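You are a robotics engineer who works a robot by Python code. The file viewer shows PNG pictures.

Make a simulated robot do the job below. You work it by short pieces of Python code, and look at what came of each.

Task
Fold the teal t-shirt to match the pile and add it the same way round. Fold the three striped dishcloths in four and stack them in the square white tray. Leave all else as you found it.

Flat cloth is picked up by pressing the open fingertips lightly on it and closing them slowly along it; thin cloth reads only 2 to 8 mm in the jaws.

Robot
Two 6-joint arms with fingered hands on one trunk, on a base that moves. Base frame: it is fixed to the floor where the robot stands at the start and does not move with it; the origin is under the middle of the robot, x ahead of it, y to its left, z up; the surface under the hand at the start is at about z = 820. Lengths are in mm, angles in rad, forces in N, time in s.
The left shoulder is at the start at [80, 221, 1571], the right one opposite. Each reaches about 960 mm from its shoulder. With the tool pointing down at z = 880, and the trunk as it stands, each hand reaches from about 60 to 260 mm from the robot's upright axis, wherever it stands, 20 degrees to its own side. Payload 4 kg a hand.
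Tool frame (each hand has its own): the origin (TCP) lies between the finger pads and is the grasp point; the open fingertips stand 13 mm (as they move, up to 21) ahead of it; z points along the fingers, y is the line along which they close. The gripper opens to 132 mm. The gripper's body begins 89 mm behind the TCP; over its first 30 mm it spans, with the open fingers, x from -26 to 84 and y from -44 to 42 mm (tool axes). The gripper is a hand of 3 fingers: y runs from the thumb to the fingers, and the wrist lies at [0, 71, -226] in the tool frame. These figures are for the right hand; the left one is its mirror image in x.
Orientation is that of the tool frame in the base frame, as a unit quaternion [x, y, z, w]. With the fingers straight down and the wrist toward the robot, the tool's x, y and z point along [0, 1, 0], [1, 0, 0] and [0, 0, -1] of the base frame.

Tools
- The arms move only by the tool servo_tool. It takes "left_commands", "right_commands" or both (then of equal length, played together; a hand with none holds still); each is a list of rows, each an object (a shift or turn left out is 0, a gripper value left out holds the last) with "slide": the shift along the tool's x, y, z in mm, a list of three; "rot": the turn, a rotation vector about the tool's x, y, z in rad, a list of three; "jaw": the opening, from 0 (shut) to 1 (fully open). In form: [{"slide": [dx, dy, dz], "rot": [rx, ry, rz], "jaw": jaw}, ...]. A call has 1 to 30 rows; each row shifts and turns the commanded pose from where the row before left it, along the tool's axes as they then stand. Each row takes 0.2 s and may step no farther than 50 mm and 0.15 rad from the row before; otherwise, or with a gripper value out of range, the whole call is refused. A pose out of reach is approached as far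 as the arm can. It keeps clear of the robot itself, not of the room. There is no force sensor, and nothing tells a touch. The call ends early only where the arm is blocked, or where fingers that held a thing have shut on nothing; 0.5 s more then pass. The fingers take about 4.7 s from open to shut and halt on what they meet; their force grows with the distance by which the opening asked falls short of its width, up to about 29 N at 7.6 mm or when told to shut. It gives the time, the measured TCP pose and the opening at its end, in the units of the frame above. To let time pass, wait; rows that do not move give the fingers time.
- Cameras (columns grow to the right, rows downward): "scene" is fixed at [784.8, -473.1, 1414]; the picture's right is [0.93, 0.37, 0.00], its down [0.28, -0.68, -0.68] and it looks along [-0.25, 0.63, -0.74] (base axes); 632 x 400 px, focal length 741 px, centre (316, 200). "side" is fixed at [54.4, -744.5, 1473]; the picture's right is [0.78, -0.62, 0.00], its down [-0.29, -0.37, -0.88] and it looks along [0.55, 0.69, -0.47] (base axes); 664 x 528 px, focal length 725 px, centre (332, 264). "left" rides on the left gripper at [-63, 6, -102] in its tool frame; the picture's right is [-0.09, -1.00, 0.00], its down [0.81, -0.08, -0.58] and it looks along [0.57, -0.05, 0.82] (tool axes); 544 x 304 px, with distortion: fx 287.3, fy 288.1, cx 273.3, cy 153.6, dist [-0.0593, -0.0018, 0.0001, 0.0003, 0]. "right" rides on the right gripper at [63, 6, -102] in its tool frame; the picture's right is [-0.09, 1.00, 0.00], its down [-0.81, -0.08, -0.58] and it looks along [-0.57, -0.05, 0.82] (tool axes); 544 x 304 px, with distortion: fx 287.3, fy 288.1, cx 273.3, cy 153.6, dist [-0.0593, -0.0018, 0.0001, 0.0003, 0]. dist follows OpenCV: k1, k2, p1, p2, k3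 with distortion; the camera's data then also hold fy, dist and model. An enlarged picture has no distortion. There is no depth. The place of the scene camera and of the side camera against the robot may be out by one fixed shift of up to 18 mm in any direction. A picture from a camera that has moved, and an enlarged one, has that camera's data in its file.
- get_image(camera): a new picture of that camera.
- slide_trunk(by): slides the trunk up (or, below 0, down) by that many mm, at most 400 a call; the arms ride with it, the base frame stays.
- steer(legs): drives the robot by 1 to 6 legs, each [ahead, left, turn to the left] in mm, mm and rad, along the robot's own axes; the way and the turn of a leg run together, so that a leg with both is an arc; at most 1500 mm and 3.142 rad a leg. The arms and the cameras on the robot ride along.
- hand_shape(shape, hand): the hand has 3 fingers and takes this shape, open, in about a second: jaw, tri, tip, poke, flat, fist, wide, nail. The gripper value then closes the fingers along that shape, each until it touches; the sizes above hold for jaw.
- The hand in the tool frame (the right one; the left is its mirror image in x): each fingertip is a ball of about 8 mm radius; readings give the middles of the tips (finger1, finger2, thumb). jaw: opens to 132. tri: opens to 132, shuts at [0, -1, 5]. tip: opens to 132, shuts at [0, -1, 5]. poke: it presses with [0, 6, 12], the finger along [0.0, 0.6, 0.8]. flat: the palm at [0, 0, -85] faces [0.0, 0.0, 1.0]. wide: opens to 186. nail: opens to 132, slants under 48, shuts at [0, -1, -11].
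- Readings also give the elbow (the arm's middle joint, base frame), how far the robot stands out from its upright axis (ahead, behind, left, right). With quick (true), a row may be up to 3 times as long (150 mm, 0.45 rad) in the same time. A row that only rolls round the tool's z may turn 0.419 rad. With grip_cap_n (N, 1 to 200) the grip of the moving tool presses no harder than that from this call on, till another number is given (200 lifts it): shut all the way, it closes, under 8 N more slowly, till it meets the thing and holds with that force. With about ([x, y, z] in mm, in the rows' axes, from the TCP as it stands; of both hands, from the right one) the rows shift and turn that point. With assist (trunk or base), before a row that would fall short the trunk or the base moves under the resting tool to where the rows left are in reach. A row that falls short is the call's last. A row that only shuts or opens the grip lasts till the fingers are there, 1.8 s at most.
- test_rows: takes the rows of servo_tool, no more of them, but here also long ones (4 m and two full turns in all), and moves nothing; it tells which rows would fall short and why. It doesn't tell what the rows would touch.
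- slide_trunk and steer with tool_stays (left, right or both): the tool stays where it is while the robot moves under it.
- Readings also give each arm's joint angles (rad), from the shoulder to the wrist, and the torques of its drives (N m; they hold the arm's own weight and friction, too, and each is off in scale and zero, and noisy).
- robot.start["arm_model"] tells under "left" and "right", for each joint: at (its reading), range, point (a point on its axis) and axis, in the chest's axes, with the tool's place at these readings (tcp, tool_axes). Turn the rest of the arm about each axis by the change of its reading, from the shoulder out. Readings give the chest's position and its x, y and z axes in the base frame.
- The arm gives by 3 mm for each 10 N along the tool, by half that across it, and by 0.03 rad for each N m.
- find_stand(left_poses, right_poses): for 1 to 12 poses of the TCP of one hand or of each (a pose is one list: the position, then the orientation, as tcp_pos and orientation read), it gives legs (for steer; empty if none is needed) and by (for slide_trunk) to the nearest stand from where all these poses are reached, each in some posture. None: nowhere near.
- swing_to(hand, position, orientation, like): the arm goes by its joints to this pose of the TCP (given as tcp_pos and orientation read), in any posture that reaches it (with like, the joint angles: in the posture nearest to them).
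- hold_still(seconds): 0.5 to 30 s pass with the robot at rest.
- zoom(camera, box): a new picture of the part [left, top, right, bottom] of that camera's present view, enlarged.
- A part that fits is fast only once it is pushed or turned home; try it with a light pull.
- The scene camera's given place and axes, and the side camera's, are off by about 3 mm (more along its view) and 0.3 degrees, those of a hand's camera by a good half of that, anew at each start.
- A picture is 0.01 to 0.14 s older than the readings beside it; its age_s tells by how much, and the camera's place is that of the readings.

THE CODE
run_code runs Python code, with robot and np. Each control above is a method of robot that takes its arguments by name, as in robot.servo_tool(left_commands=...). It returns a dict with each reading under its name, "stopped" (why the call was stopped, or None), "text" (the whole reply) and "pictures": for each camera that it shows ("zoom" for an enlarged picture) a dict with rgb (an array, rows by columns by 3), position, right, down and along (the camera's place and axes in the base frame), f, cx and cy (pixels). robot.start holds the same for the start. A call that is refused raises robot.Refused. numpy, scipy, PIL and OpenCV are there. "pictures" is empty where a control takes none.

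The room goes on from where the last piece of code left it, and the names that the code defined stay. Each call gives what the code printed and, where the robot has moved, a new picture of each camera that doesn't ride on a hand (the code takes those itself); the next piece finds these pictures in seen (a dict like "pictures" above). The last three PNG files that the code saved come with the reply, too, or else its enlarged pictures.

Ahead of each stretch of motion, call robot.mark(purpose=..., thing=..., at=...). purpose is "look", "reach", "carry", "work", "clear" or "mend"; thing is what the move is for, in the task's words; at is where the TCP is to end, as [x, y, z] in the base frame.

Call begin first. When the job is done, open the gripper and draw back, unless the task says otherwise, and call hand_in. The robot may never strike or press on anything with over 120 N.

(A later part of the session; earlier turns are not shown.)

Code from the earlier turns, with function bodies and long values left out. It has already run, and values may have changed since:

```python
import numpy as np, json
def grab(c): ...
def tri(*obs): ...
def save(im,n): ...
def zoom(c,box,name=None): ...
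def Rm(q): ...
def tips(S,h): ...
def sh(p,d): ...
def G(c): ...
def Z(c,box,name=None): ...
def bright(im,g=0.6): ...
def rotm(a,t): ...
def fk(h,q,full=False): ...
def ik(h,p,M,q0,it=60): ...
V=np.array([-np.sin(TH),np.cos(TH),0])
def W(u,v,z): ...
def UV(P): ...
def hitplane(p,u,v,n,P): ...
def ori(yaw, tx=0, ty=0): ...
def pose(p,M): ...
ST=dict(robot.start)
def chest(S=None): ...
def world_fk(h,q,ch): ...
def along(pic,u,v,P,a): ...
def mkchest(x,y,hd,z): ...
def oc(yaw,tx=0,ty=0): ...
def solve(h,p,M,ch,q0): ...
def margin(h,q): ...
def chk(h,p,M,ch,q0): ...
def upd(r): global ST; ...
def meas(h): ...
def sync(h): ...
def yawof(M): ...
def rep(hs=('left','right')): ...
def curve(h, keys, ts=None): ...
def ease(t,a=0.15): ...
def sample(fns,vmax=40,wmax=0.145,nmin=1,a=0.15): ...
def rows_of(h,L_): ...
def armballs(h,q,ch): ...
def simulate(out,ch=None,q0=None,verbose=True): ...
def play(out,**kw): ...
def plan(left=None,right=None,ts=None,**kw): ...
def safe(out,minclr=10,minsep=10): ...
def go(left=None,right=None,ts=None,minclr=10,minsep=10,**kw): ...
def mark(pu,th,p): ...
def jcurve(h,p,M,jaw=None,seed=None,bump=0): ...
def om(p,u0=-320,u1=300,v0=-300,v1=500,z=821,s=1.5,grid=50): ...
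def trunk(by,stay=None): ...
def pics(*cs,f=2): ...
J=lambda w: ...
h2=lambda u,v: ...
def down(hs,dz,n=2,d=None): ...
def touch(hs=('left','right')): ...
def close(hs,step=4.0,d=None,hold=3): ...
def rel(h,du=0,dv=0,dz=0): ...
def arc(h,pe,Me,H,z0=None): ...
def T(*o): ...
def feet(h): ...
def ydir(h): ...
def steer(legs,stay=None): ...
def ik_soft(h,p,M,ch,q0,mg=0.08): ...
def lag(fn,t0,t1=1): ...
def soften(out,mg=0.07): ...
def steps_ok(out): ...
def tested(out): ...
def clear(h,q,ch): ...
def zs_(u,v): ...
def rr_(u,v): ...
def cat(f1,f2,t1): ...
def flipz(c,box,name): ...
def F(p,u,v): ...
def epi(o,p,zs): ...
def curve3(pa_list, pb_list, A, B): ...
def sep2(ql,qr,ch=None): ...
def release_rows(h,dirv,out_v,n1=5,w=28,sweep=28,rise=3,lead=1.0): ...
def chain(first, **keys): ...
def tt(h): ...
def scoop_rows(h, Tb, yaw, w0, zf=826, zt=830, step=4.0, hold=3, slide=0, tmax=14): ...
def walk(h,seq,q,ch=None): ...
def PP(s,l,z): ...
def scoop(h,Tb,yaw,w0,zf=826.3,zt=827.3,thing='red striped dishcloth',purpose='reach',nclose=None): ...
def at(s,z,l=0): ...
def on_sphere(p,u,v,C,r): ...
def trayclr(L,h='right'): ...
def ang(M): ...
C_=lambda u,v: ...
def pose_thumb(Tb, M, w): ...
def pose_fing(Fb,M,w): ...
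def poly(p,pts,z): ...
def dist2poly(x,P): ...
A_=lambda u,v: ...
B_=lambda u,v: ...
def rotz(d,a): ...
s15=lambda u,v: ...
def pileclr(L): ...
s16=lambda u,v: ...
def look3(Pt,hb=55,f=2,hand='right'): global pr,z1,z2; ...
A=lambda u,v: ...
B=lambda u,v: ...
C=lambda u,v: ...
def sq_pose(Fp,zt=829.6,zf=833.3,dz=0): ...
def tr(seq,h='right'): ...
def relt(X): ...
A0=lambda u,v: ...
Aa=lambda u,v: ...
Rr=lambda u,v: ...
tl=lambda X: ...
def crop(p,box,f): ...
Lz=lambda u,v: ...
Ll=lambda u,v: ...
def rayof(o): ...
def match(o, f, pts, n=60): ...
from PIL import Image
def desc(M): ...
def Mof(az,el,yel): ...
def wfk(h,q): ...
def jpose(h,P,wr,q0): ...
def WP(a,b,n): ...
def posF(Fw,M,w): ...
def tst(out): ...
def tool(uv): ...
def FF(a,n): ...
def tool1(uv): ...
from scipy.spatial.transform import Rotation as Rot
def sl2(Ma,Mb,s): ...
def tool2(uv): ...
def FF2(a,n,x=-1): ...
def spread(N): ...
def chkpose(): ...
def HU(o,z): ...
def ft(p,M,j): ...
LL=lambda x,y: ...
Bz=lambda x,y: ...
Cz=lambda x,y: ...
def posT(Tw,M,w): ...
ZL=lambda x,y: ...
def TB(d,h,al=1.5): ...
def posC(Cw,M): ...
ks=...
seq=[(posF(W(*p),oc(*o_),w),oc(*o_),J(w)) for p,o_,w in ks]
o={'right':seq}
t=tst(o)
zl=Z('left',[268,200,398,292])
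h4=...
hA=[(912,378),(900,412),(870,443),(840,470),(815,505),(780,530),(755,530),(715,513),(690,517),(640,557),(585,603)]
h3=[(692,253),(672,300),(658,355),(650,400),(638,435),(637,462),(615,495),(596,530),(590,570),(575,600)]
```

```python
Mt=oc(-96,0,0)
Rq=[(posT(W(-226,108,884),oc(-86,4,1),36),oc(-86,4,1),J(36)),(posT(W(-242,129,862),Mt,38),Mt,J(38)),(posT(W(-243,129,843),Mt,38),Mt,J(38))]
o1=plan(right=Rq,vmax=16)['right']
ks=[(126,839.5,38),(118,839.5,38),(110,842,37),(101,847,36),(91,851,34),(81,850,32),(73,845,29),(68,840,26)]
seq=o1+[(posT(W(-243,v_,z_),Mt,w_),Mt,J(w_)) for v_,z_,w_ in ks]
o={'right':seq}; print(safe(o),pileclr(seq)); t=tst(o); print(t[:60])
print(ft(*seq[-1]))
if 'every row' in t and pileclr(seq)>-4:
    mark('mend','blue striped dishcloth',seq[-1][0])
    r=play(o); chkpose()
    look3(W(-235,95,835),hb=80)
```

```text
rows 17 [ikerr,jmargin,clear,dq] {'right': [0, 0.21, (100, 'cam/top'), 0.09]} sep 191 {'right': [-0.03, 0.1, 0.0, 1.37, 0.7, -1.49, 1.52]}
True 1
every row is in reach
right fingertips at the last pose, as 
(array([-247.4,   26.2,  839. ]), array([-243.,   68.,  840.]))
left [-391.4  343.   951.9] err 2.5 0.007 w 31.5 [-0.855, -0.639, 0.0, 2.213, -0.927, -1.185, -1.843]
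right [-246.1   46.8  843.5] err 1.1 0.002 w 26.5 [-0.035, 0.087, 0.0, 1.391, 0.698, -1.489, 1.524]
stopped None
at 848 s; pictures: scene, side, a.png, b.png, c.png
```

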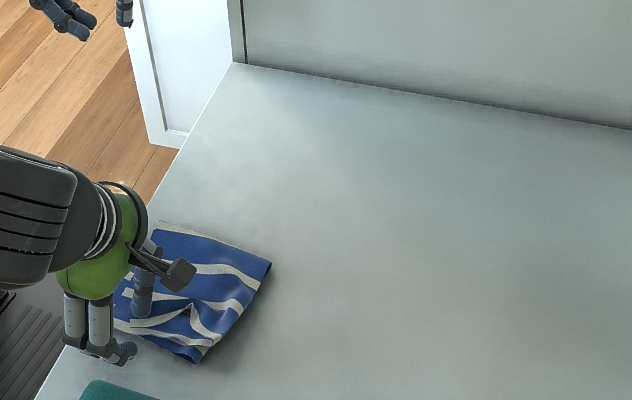

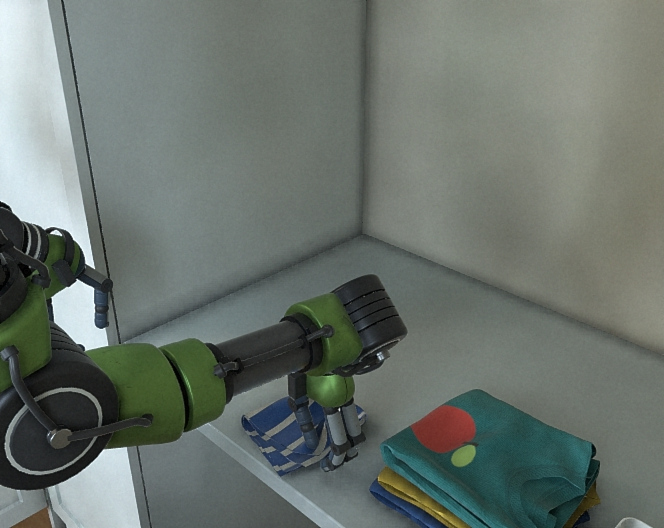

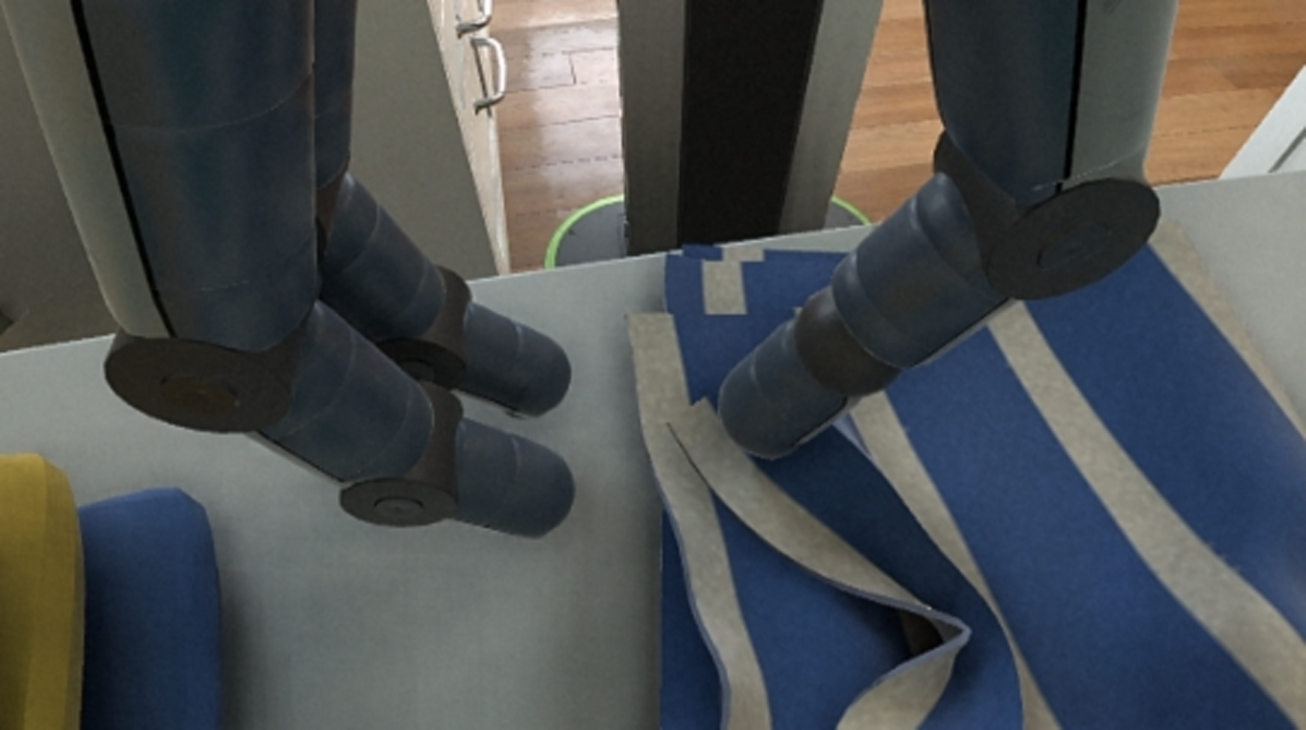

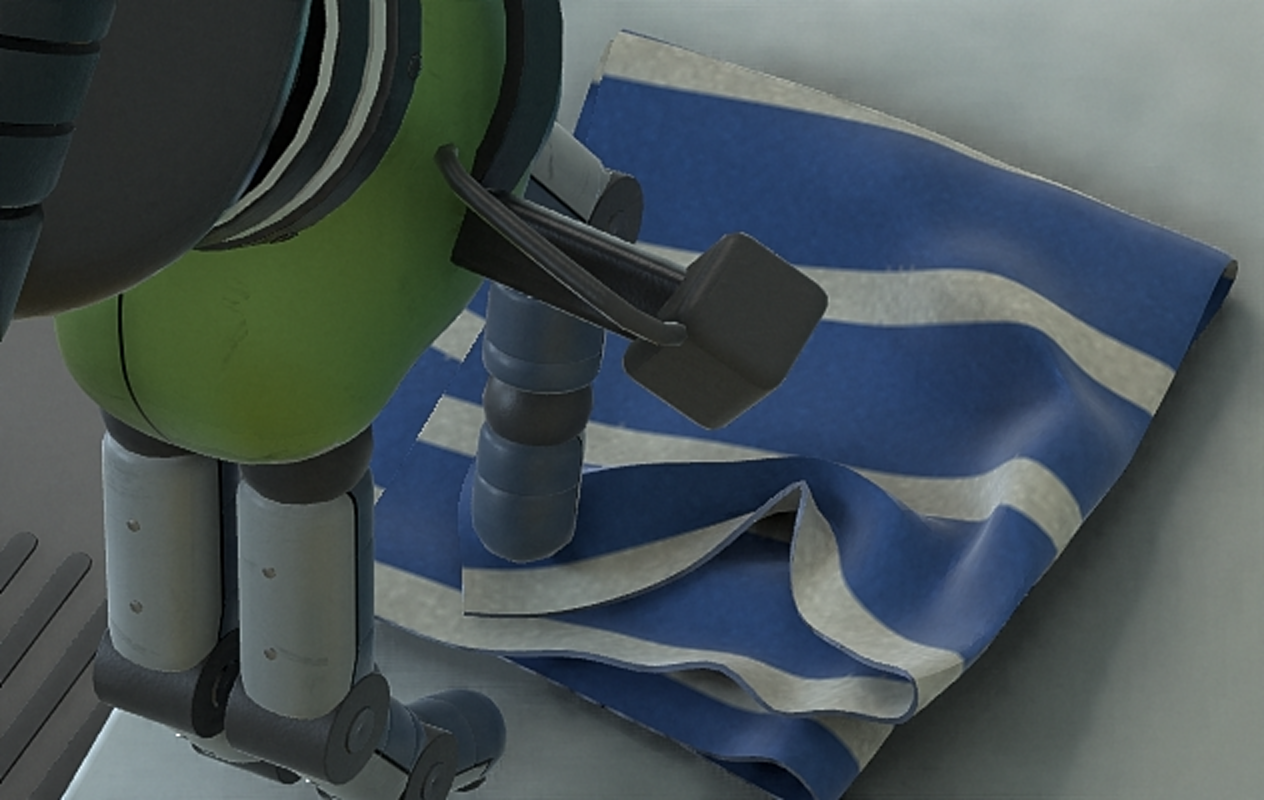

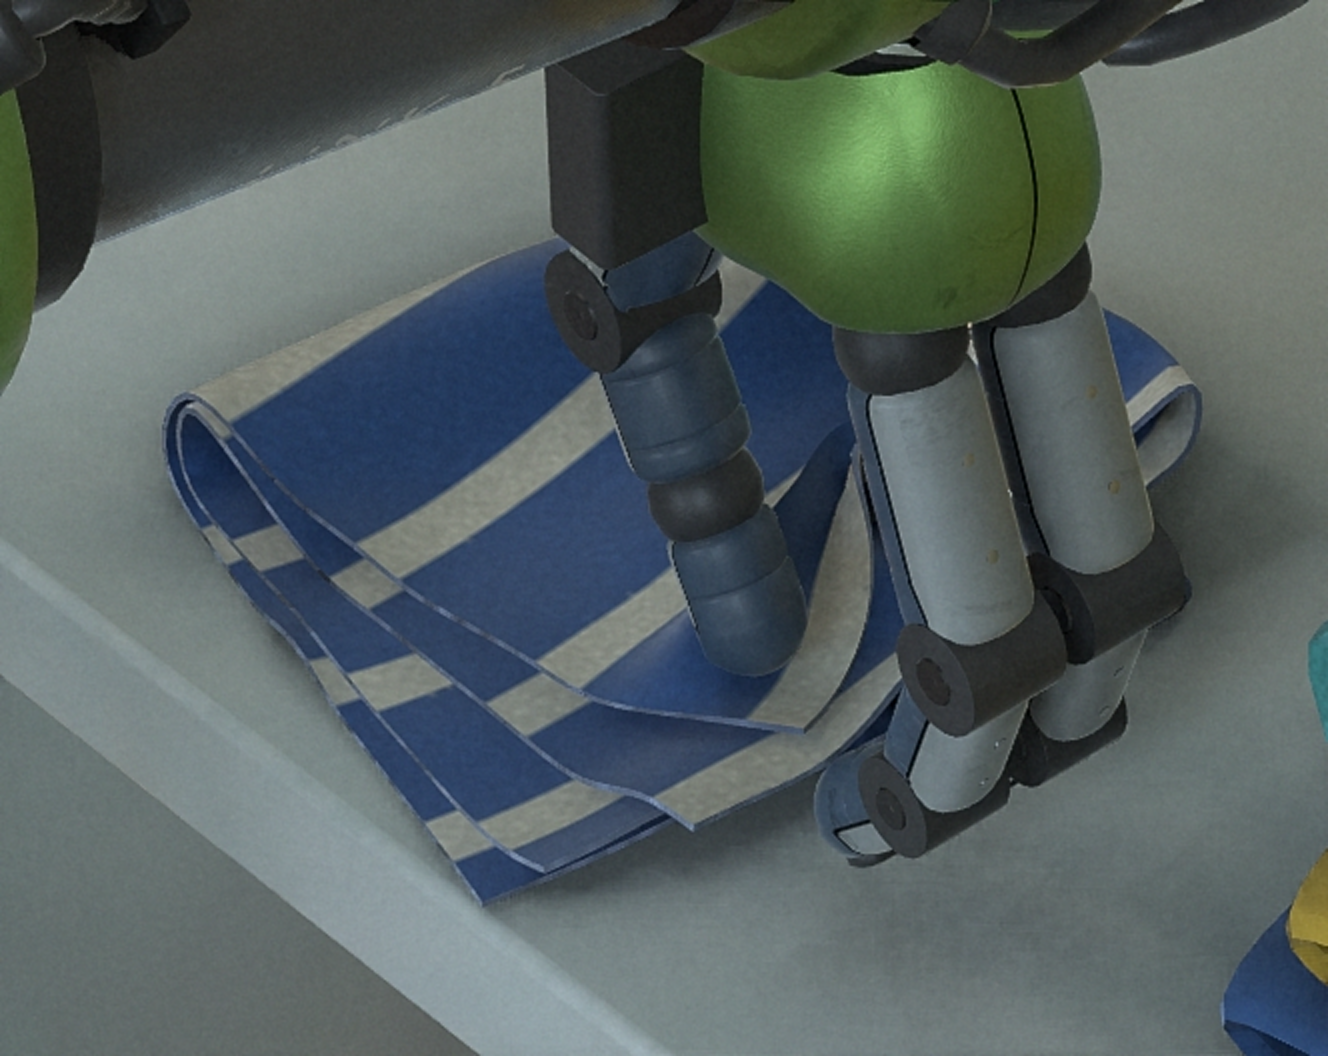

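```python
print('L4 corner',T(A(667,423),B(463,613),C(807,730)))
print('L3 corner',T(A(628,314),C(695,829)),'L2',T(A(666,253),C(545,870)),'L1',T(A(685,243),C(482,905)))
print('peak',T(A(968,632),B(803,482)))
print('far corner',T(B(912,705),C(1200,400)))
hB3=[(375,612),(430,637),(490,652),(560,657),(620,668),(680,670),(720,672),(745,690),(770,713),(830,716),(900,721)]
for a in [(640,400),(648,450),(665,500),(682,550),(692,610),(715,660),(722,700)]:
    m=match(A(*a),B,hB3); print('L3',a,m[0],m[1])
hB4=[(463,613),(530,616),(600,605),(660,585),(720,550),(760,515),(803,482)]
for a in [(700,475),(740,525),(800,568),(860,593),(920,610)]:
    m=match(A(*a),B,hB4); print('L4',a,m[0],m[1])
hB2=[(497,657),(560,688),(630,720),(700,755)]
for a in [(662,520),(661,580),(660,650)]:
    m=match(A(*a),B,hB2); print('L2',a,m[0],m[1])
print(ST['right_fingertips'])
```

```text
L4 corner (array([-248.3,   50.4,  830.3]), [0.6, 1.3, 0.9])
L3 corner (array([-275.2,   48.1,  830.9]), [0.2, 0.2]) L2 (array([-294.5,   60.7,  827.3]), [0.1, 0.1]) L1 (array([-302.2,   67.1,  821.5]), [0.4, 0.4])
peak (array([-199.3,   86.9,  836.5]), [1.1, 1.1])
far corner (array([-163. ,   44.8,  847.3]), [2.0, 2.0])
L3 (640, 400) 0.0 [-258.2   47.5  823.4]
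L3 (648, 450) 0.0 [-246.6   46.9  823.1]
L3 (665, 500) 0.0 [-235.    47.9  824.1]
L3 (682, 550) 0.0 [-224.9   49.   824.2]
L3 (692, 610) 0.0 [-212.9   47.7  829.3]
L3 (715, 660) 0.0 [-204.4   49.5  829.3]
L3 (722, 700) 0.0 [-198.6   49.3  828.2]
L4 (700, 475) 0.0 [-239.2   55.8  823.3]
L4 (740, 525) 0.0 [-227.    60.2  825.7]
L4 (800, 568) 0.0 [-216.5   68.   827.5]
L4 (860, 593) 0.0 [-210.    76.4  828.6]
L4 (920, 610) 0.0 [-204.8   84.7  830.1]
L2 (662, 520) 0.0 [-234.1   47.3  816.8]
L2 (661, 580) 0.0 [-222.3   44.6  817.6]
L2 (660, 650) 0.0 [-210.1   41.8  817.7]
[[11.9, 21.3, 5.6], [-12.3, 20.8, 5.3], [-0.6, -22.1, 4.1]]
at 848 s; pictures: none, as the robot has not moved
```

```python
ks=[(-243,68,838.2),(-245,68,837.6),(-249,68.5,837.6),(-253,69,837.6),(-256,69.3,837.6)]
seq=[(posT(W(*p),Mt,26),Mt,J(26)) for p in ks]
mark('mend','blue striped dishcloth',seq[-1][0])
r=play({'right':seq}); chkpose()
look3(W(-250,85,835),hb=70)
```

```text
left [-391.4  343.   952. ] err 2.5 0.007 w 31.5 [-0.855, -0.639, 0.0, 2.213, -0.927, -1.185, -1.843]
right [-259.2   48.   840.9] err 1.3 0.004 w 26.6 [-0.035, 0.051, 0.0, 1.426, 0.698, -1.487, 1.522]
stopped None
at 849 s; pictures: scene, side, a.png, b.png, c.png
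```

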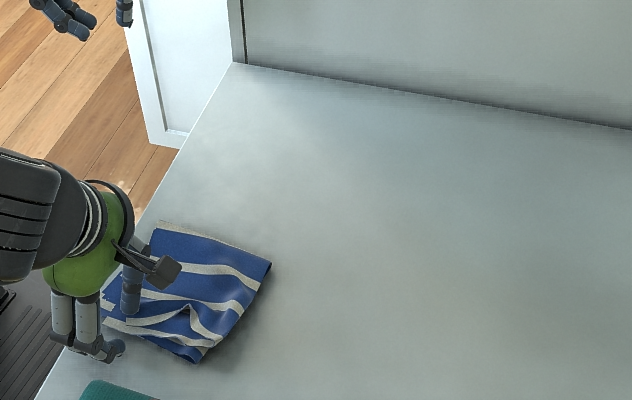

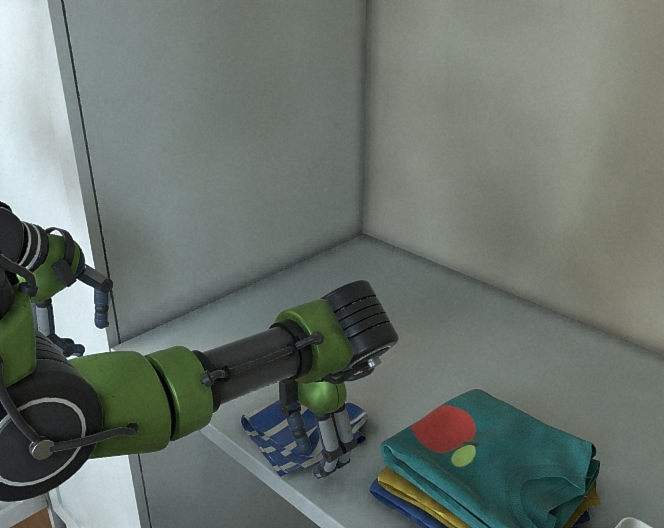

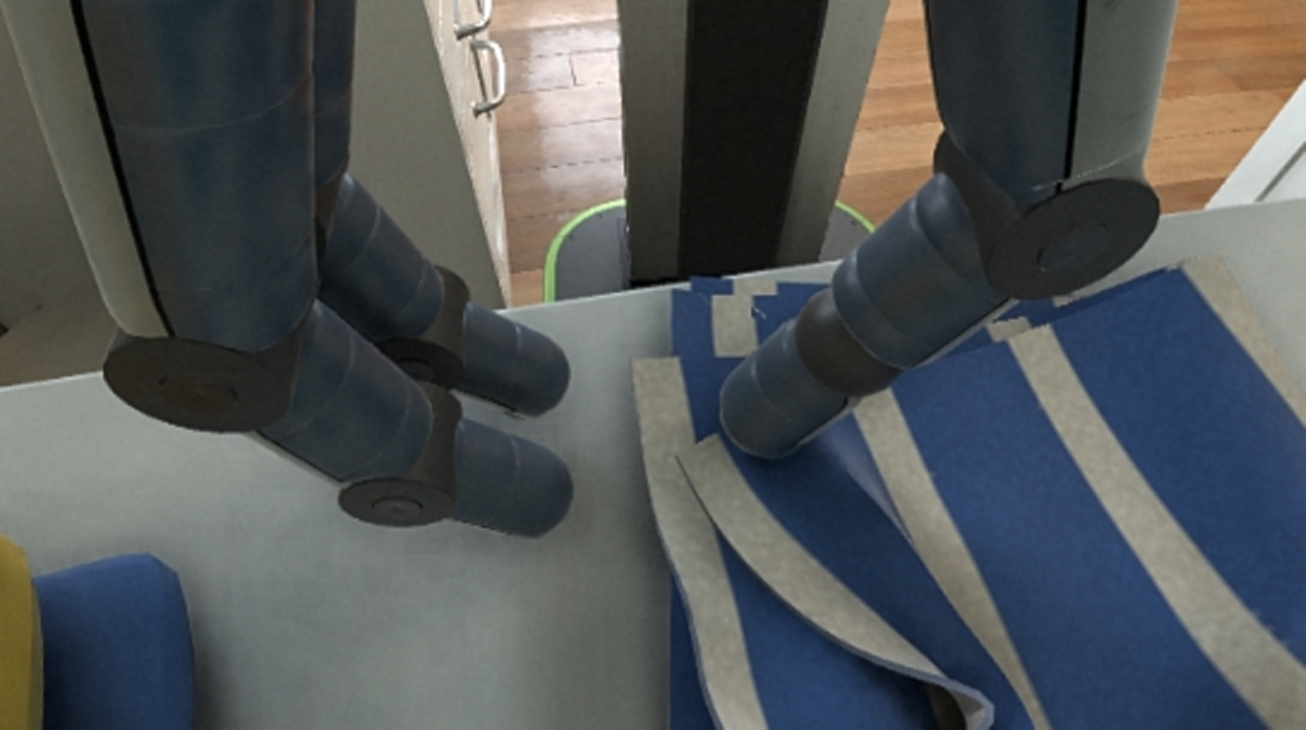

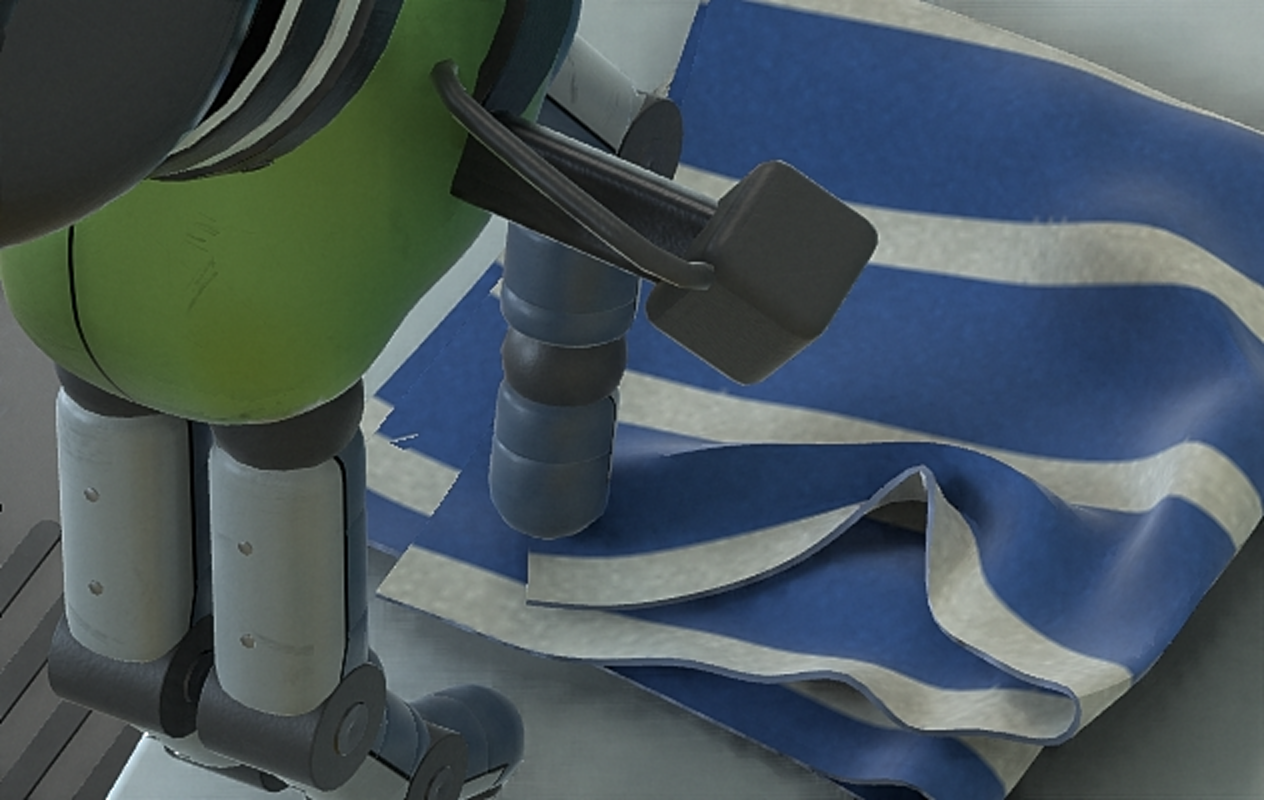

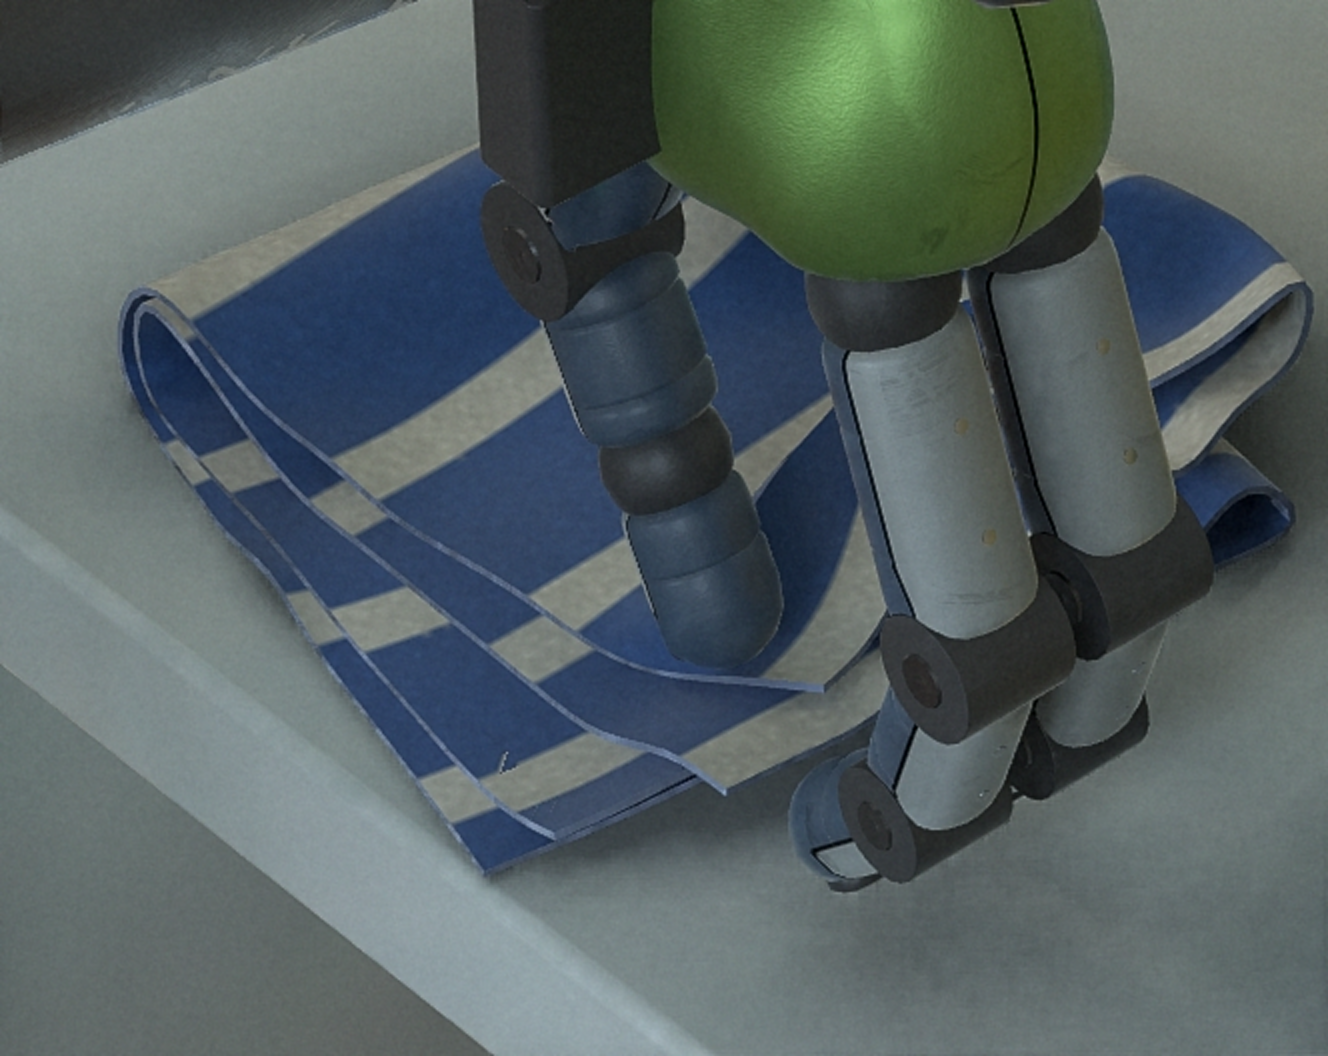

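```python
ks=[((-261,71.5,839),(-93,1,0),26),((-265.5,74,838),(-89,2,0),26),((-265.5,74,834.5),(-88,2.5,0),26),((-265.5,74,833),(-88,2.5,0),26)]
seq=[(posT(W(*p),oc(*o_),w),oc(*o_),J(w)) for p,o_,w in ks]
print(ft(*seq[-1]))
mark('mend','blue striped dishcloth',seq[-1][0])
r=play({'right':seq}); chkpose()
look3(W(-262,65,832),hb=50)
```

```text
(array([-264. ,   32.1,  830.2]), array([-265.5,   74. ,  833. ]))
left [-391.5  343.   952. ] err 2.5 0.007 w 31.5 [-0.855, -0.639, 0.0, 2.213, -0.927, -1.185, -1.843]
right [-265.2   52.7  836.6] err 0.7 0.005 w 26.6 [-0.019, 0.068, 0.0, 1.381, 0.737, -1.573, 1.384]
stopped None
at 850 s; pictures: scene, side, a.png, b.png, c.png
```

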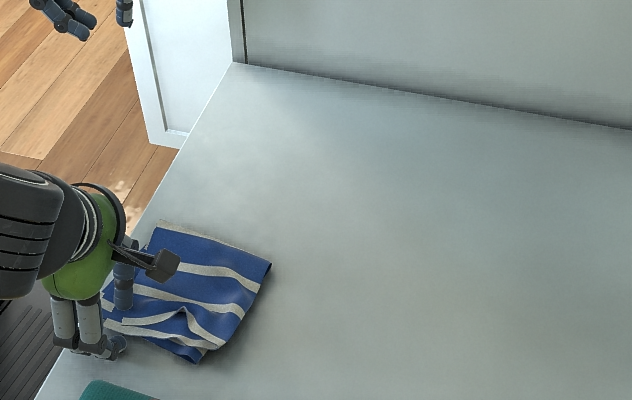

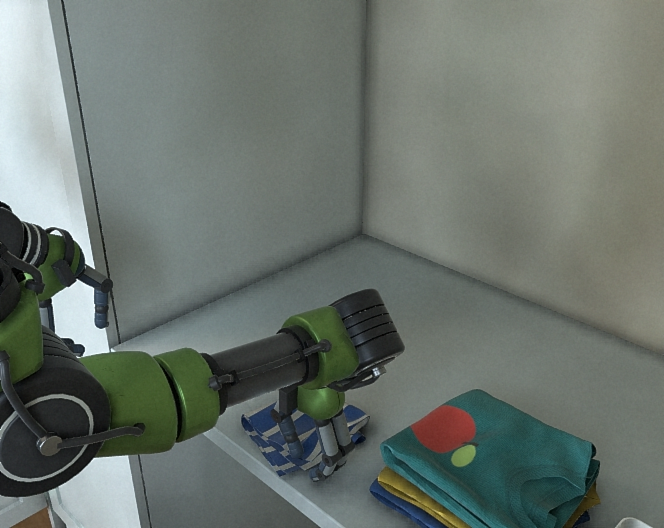

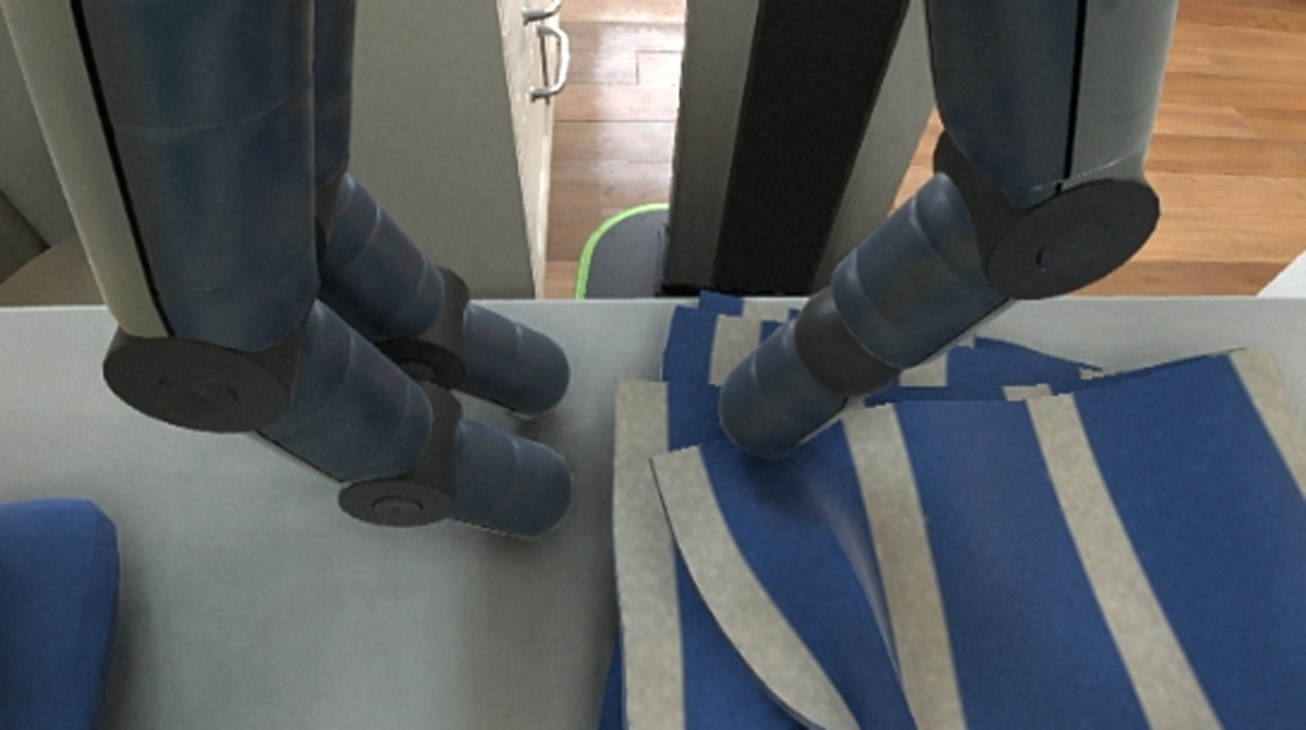

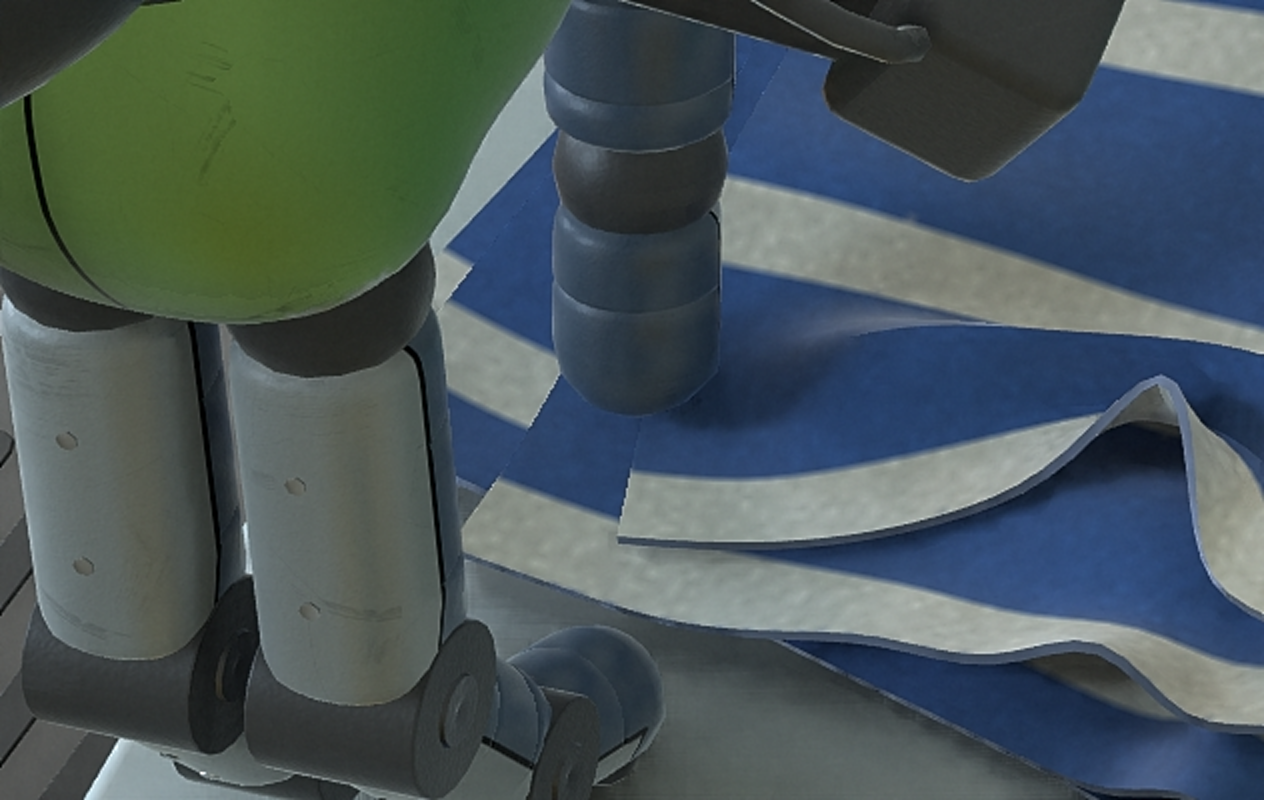

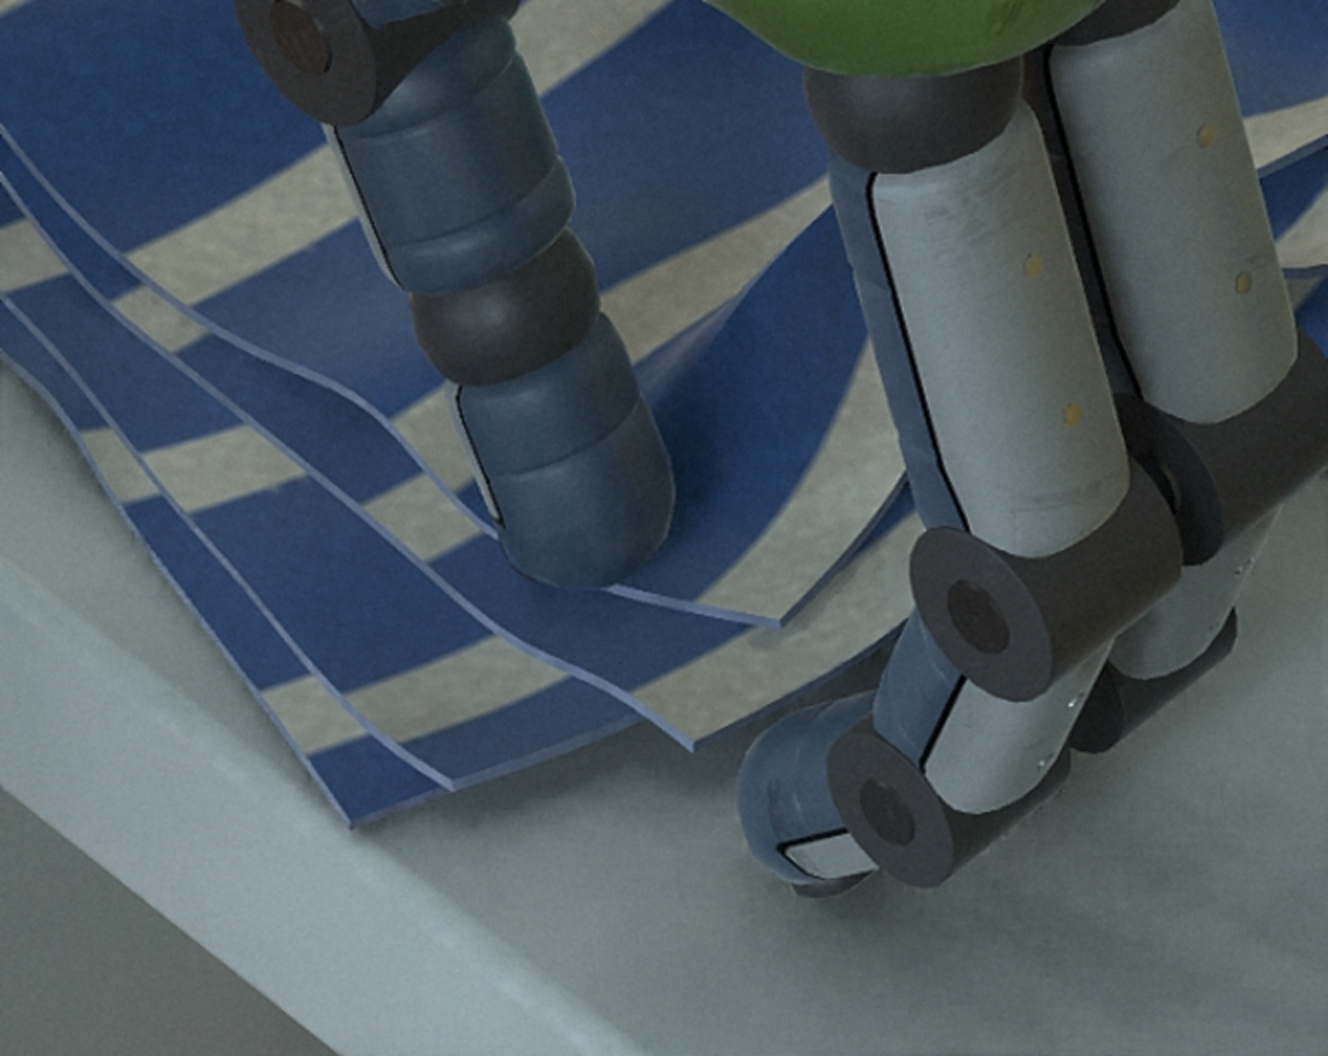

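```python
print('L4',T(A(651,458),C(781,624)),'L3',T(A(616,380),C(694,748)),'L2',T(A(674,306),C(454,788)),'L1',T(A(700,291),C(352,826)))
hA=[(616,380),(613,450),(613,520),(618,600),(622,680)]
for c_ in [(750,718),(820,680),(895,632)]:
    m=match(C(*c_),A,hA); print('L3',c_,m[0],m[1])
for c_ in [(520,764),(580,740),(635,720)]:
    m=match(C(*c_),A,[(674,306),(665,345),(663,380),(660,420)]); print('L2',c_,m[0],m[1])
P_,M_=np.array(ST['right_tcp_pos']),Rot.from_quat(ST['right_orientation']).as_matrix()
print([UV(P_+M_@np.array(p)) for p in ST['right_fingertips']])
```

```text
L4 (array([-258.9,   53.7,  826.4]), [0.1, 0.1]) L3 (array([-276. ,   47.8,  826.2]), [0.1, 0.1]) L2 (array([-295.1,   60.7,  825.5]), [0.1, 0.1]) L1 (array([-302.5,   67.4,  821.5]), [0.2, 0.2])
L3 (750, 718) 0.0 [-269.2   47.3  825.8]
L3 (820, 680) 0.0 [-260.6   46.7  825.1]
L3 (895, 632) 0.0 [-250.8   46.4  824.9]
L2 (520, 764) 0.0 [-288.4   59.   825.2]
L2 (580, 740) 0.0 [-281.9   57.7  824.6]
L2 (635, 720) 0.0 [-275.3   57.   823.2]
[array([-252.5,   32.1,  830. ]), array([-276.7,   31.8,  830.3]), array([-266.5,   74.9,  833.6])]
at 850 s; pictures: none, as the robot has not moved
```

```python
Tw=W(-265.5,74,833)
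def tl_(w,zf): return np.degrees(np.arcsin((833-zf-1)/(w+16)))
ks=[(22,829.3),(18,829.3),(14,830.5),(10,832.5),(6,834.2),(2,835)]
seq=[]
for w,zf in ks:
    M=oc(-88,tl_(w,zf),0); seq.append((posT(Tw,M,w),M,J(w)))
pe,Me,_=seq[-1]
seq+=[(pe+np.array([0,0,0.8]),Me,0)]*3+[(pe+np.array([0,0,4.]),Me,0),(pe+np.array([0,0,9.])+V*1,Me,0)]
for e in seq: print(ft(*e))
mark('mend','blue striped dishcloth',seq[-1][0])
r=play({'right':seq}); chkpose()
look3(W(-262,65,835),hb=55)
```

```text
(array([-264.2,   36.2,  829.3]), array([-265.5,   74. ,  833. ]))
(array([-264.3,   40.2,  829.3]), array([-265.5,   74. ,  833. ]))
(array([-264.5,   44.1,  830.5]), array([-265.5,   74. ,  833. ]))
(array([-264.6,   48. ,  832.5]), array([-265.5,   74. ,  833. ]))
(array([-264.7,   52. ,  834.2]), array([-265.5,   74. ,  833. ]))
(array([-264.9,   56.1,  835. ]), array([-265.5,   74. ,  833. ]))
(array([-264.9,   57.1,  835.6]), array([-265.5,   73. ,  834. ]))
(array([-264.9,   57.1,  835.6]), array([-265.5,   73. ,  834. ]))
(array([-264.9,   57.1,  835.6]), array([-265.5,   73. ,  834. ]))
(array([-264.9,   57.1,  838.8]), array([-265.5,   73. ,  837.2]))
(array([-264.9,   58.1,  843.8]), array([-265.5,   74. ,  842.2]))
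left [-391.5  343.1  952. ] err 2.4 0.007 w 31.5 [-0.855, -0.639, 0.0, 2.213, -0.927, -1.185, -1.843]
right [-265.8   66.8  846.8] err 0.9 0.001 w 0.0 [-0.178, 0.045, 0.0, 1.475, 0.532, -1.515, 1.56]
stopped None
at 855 s; pictures: scene, side, a.png, b.png, c.png
```

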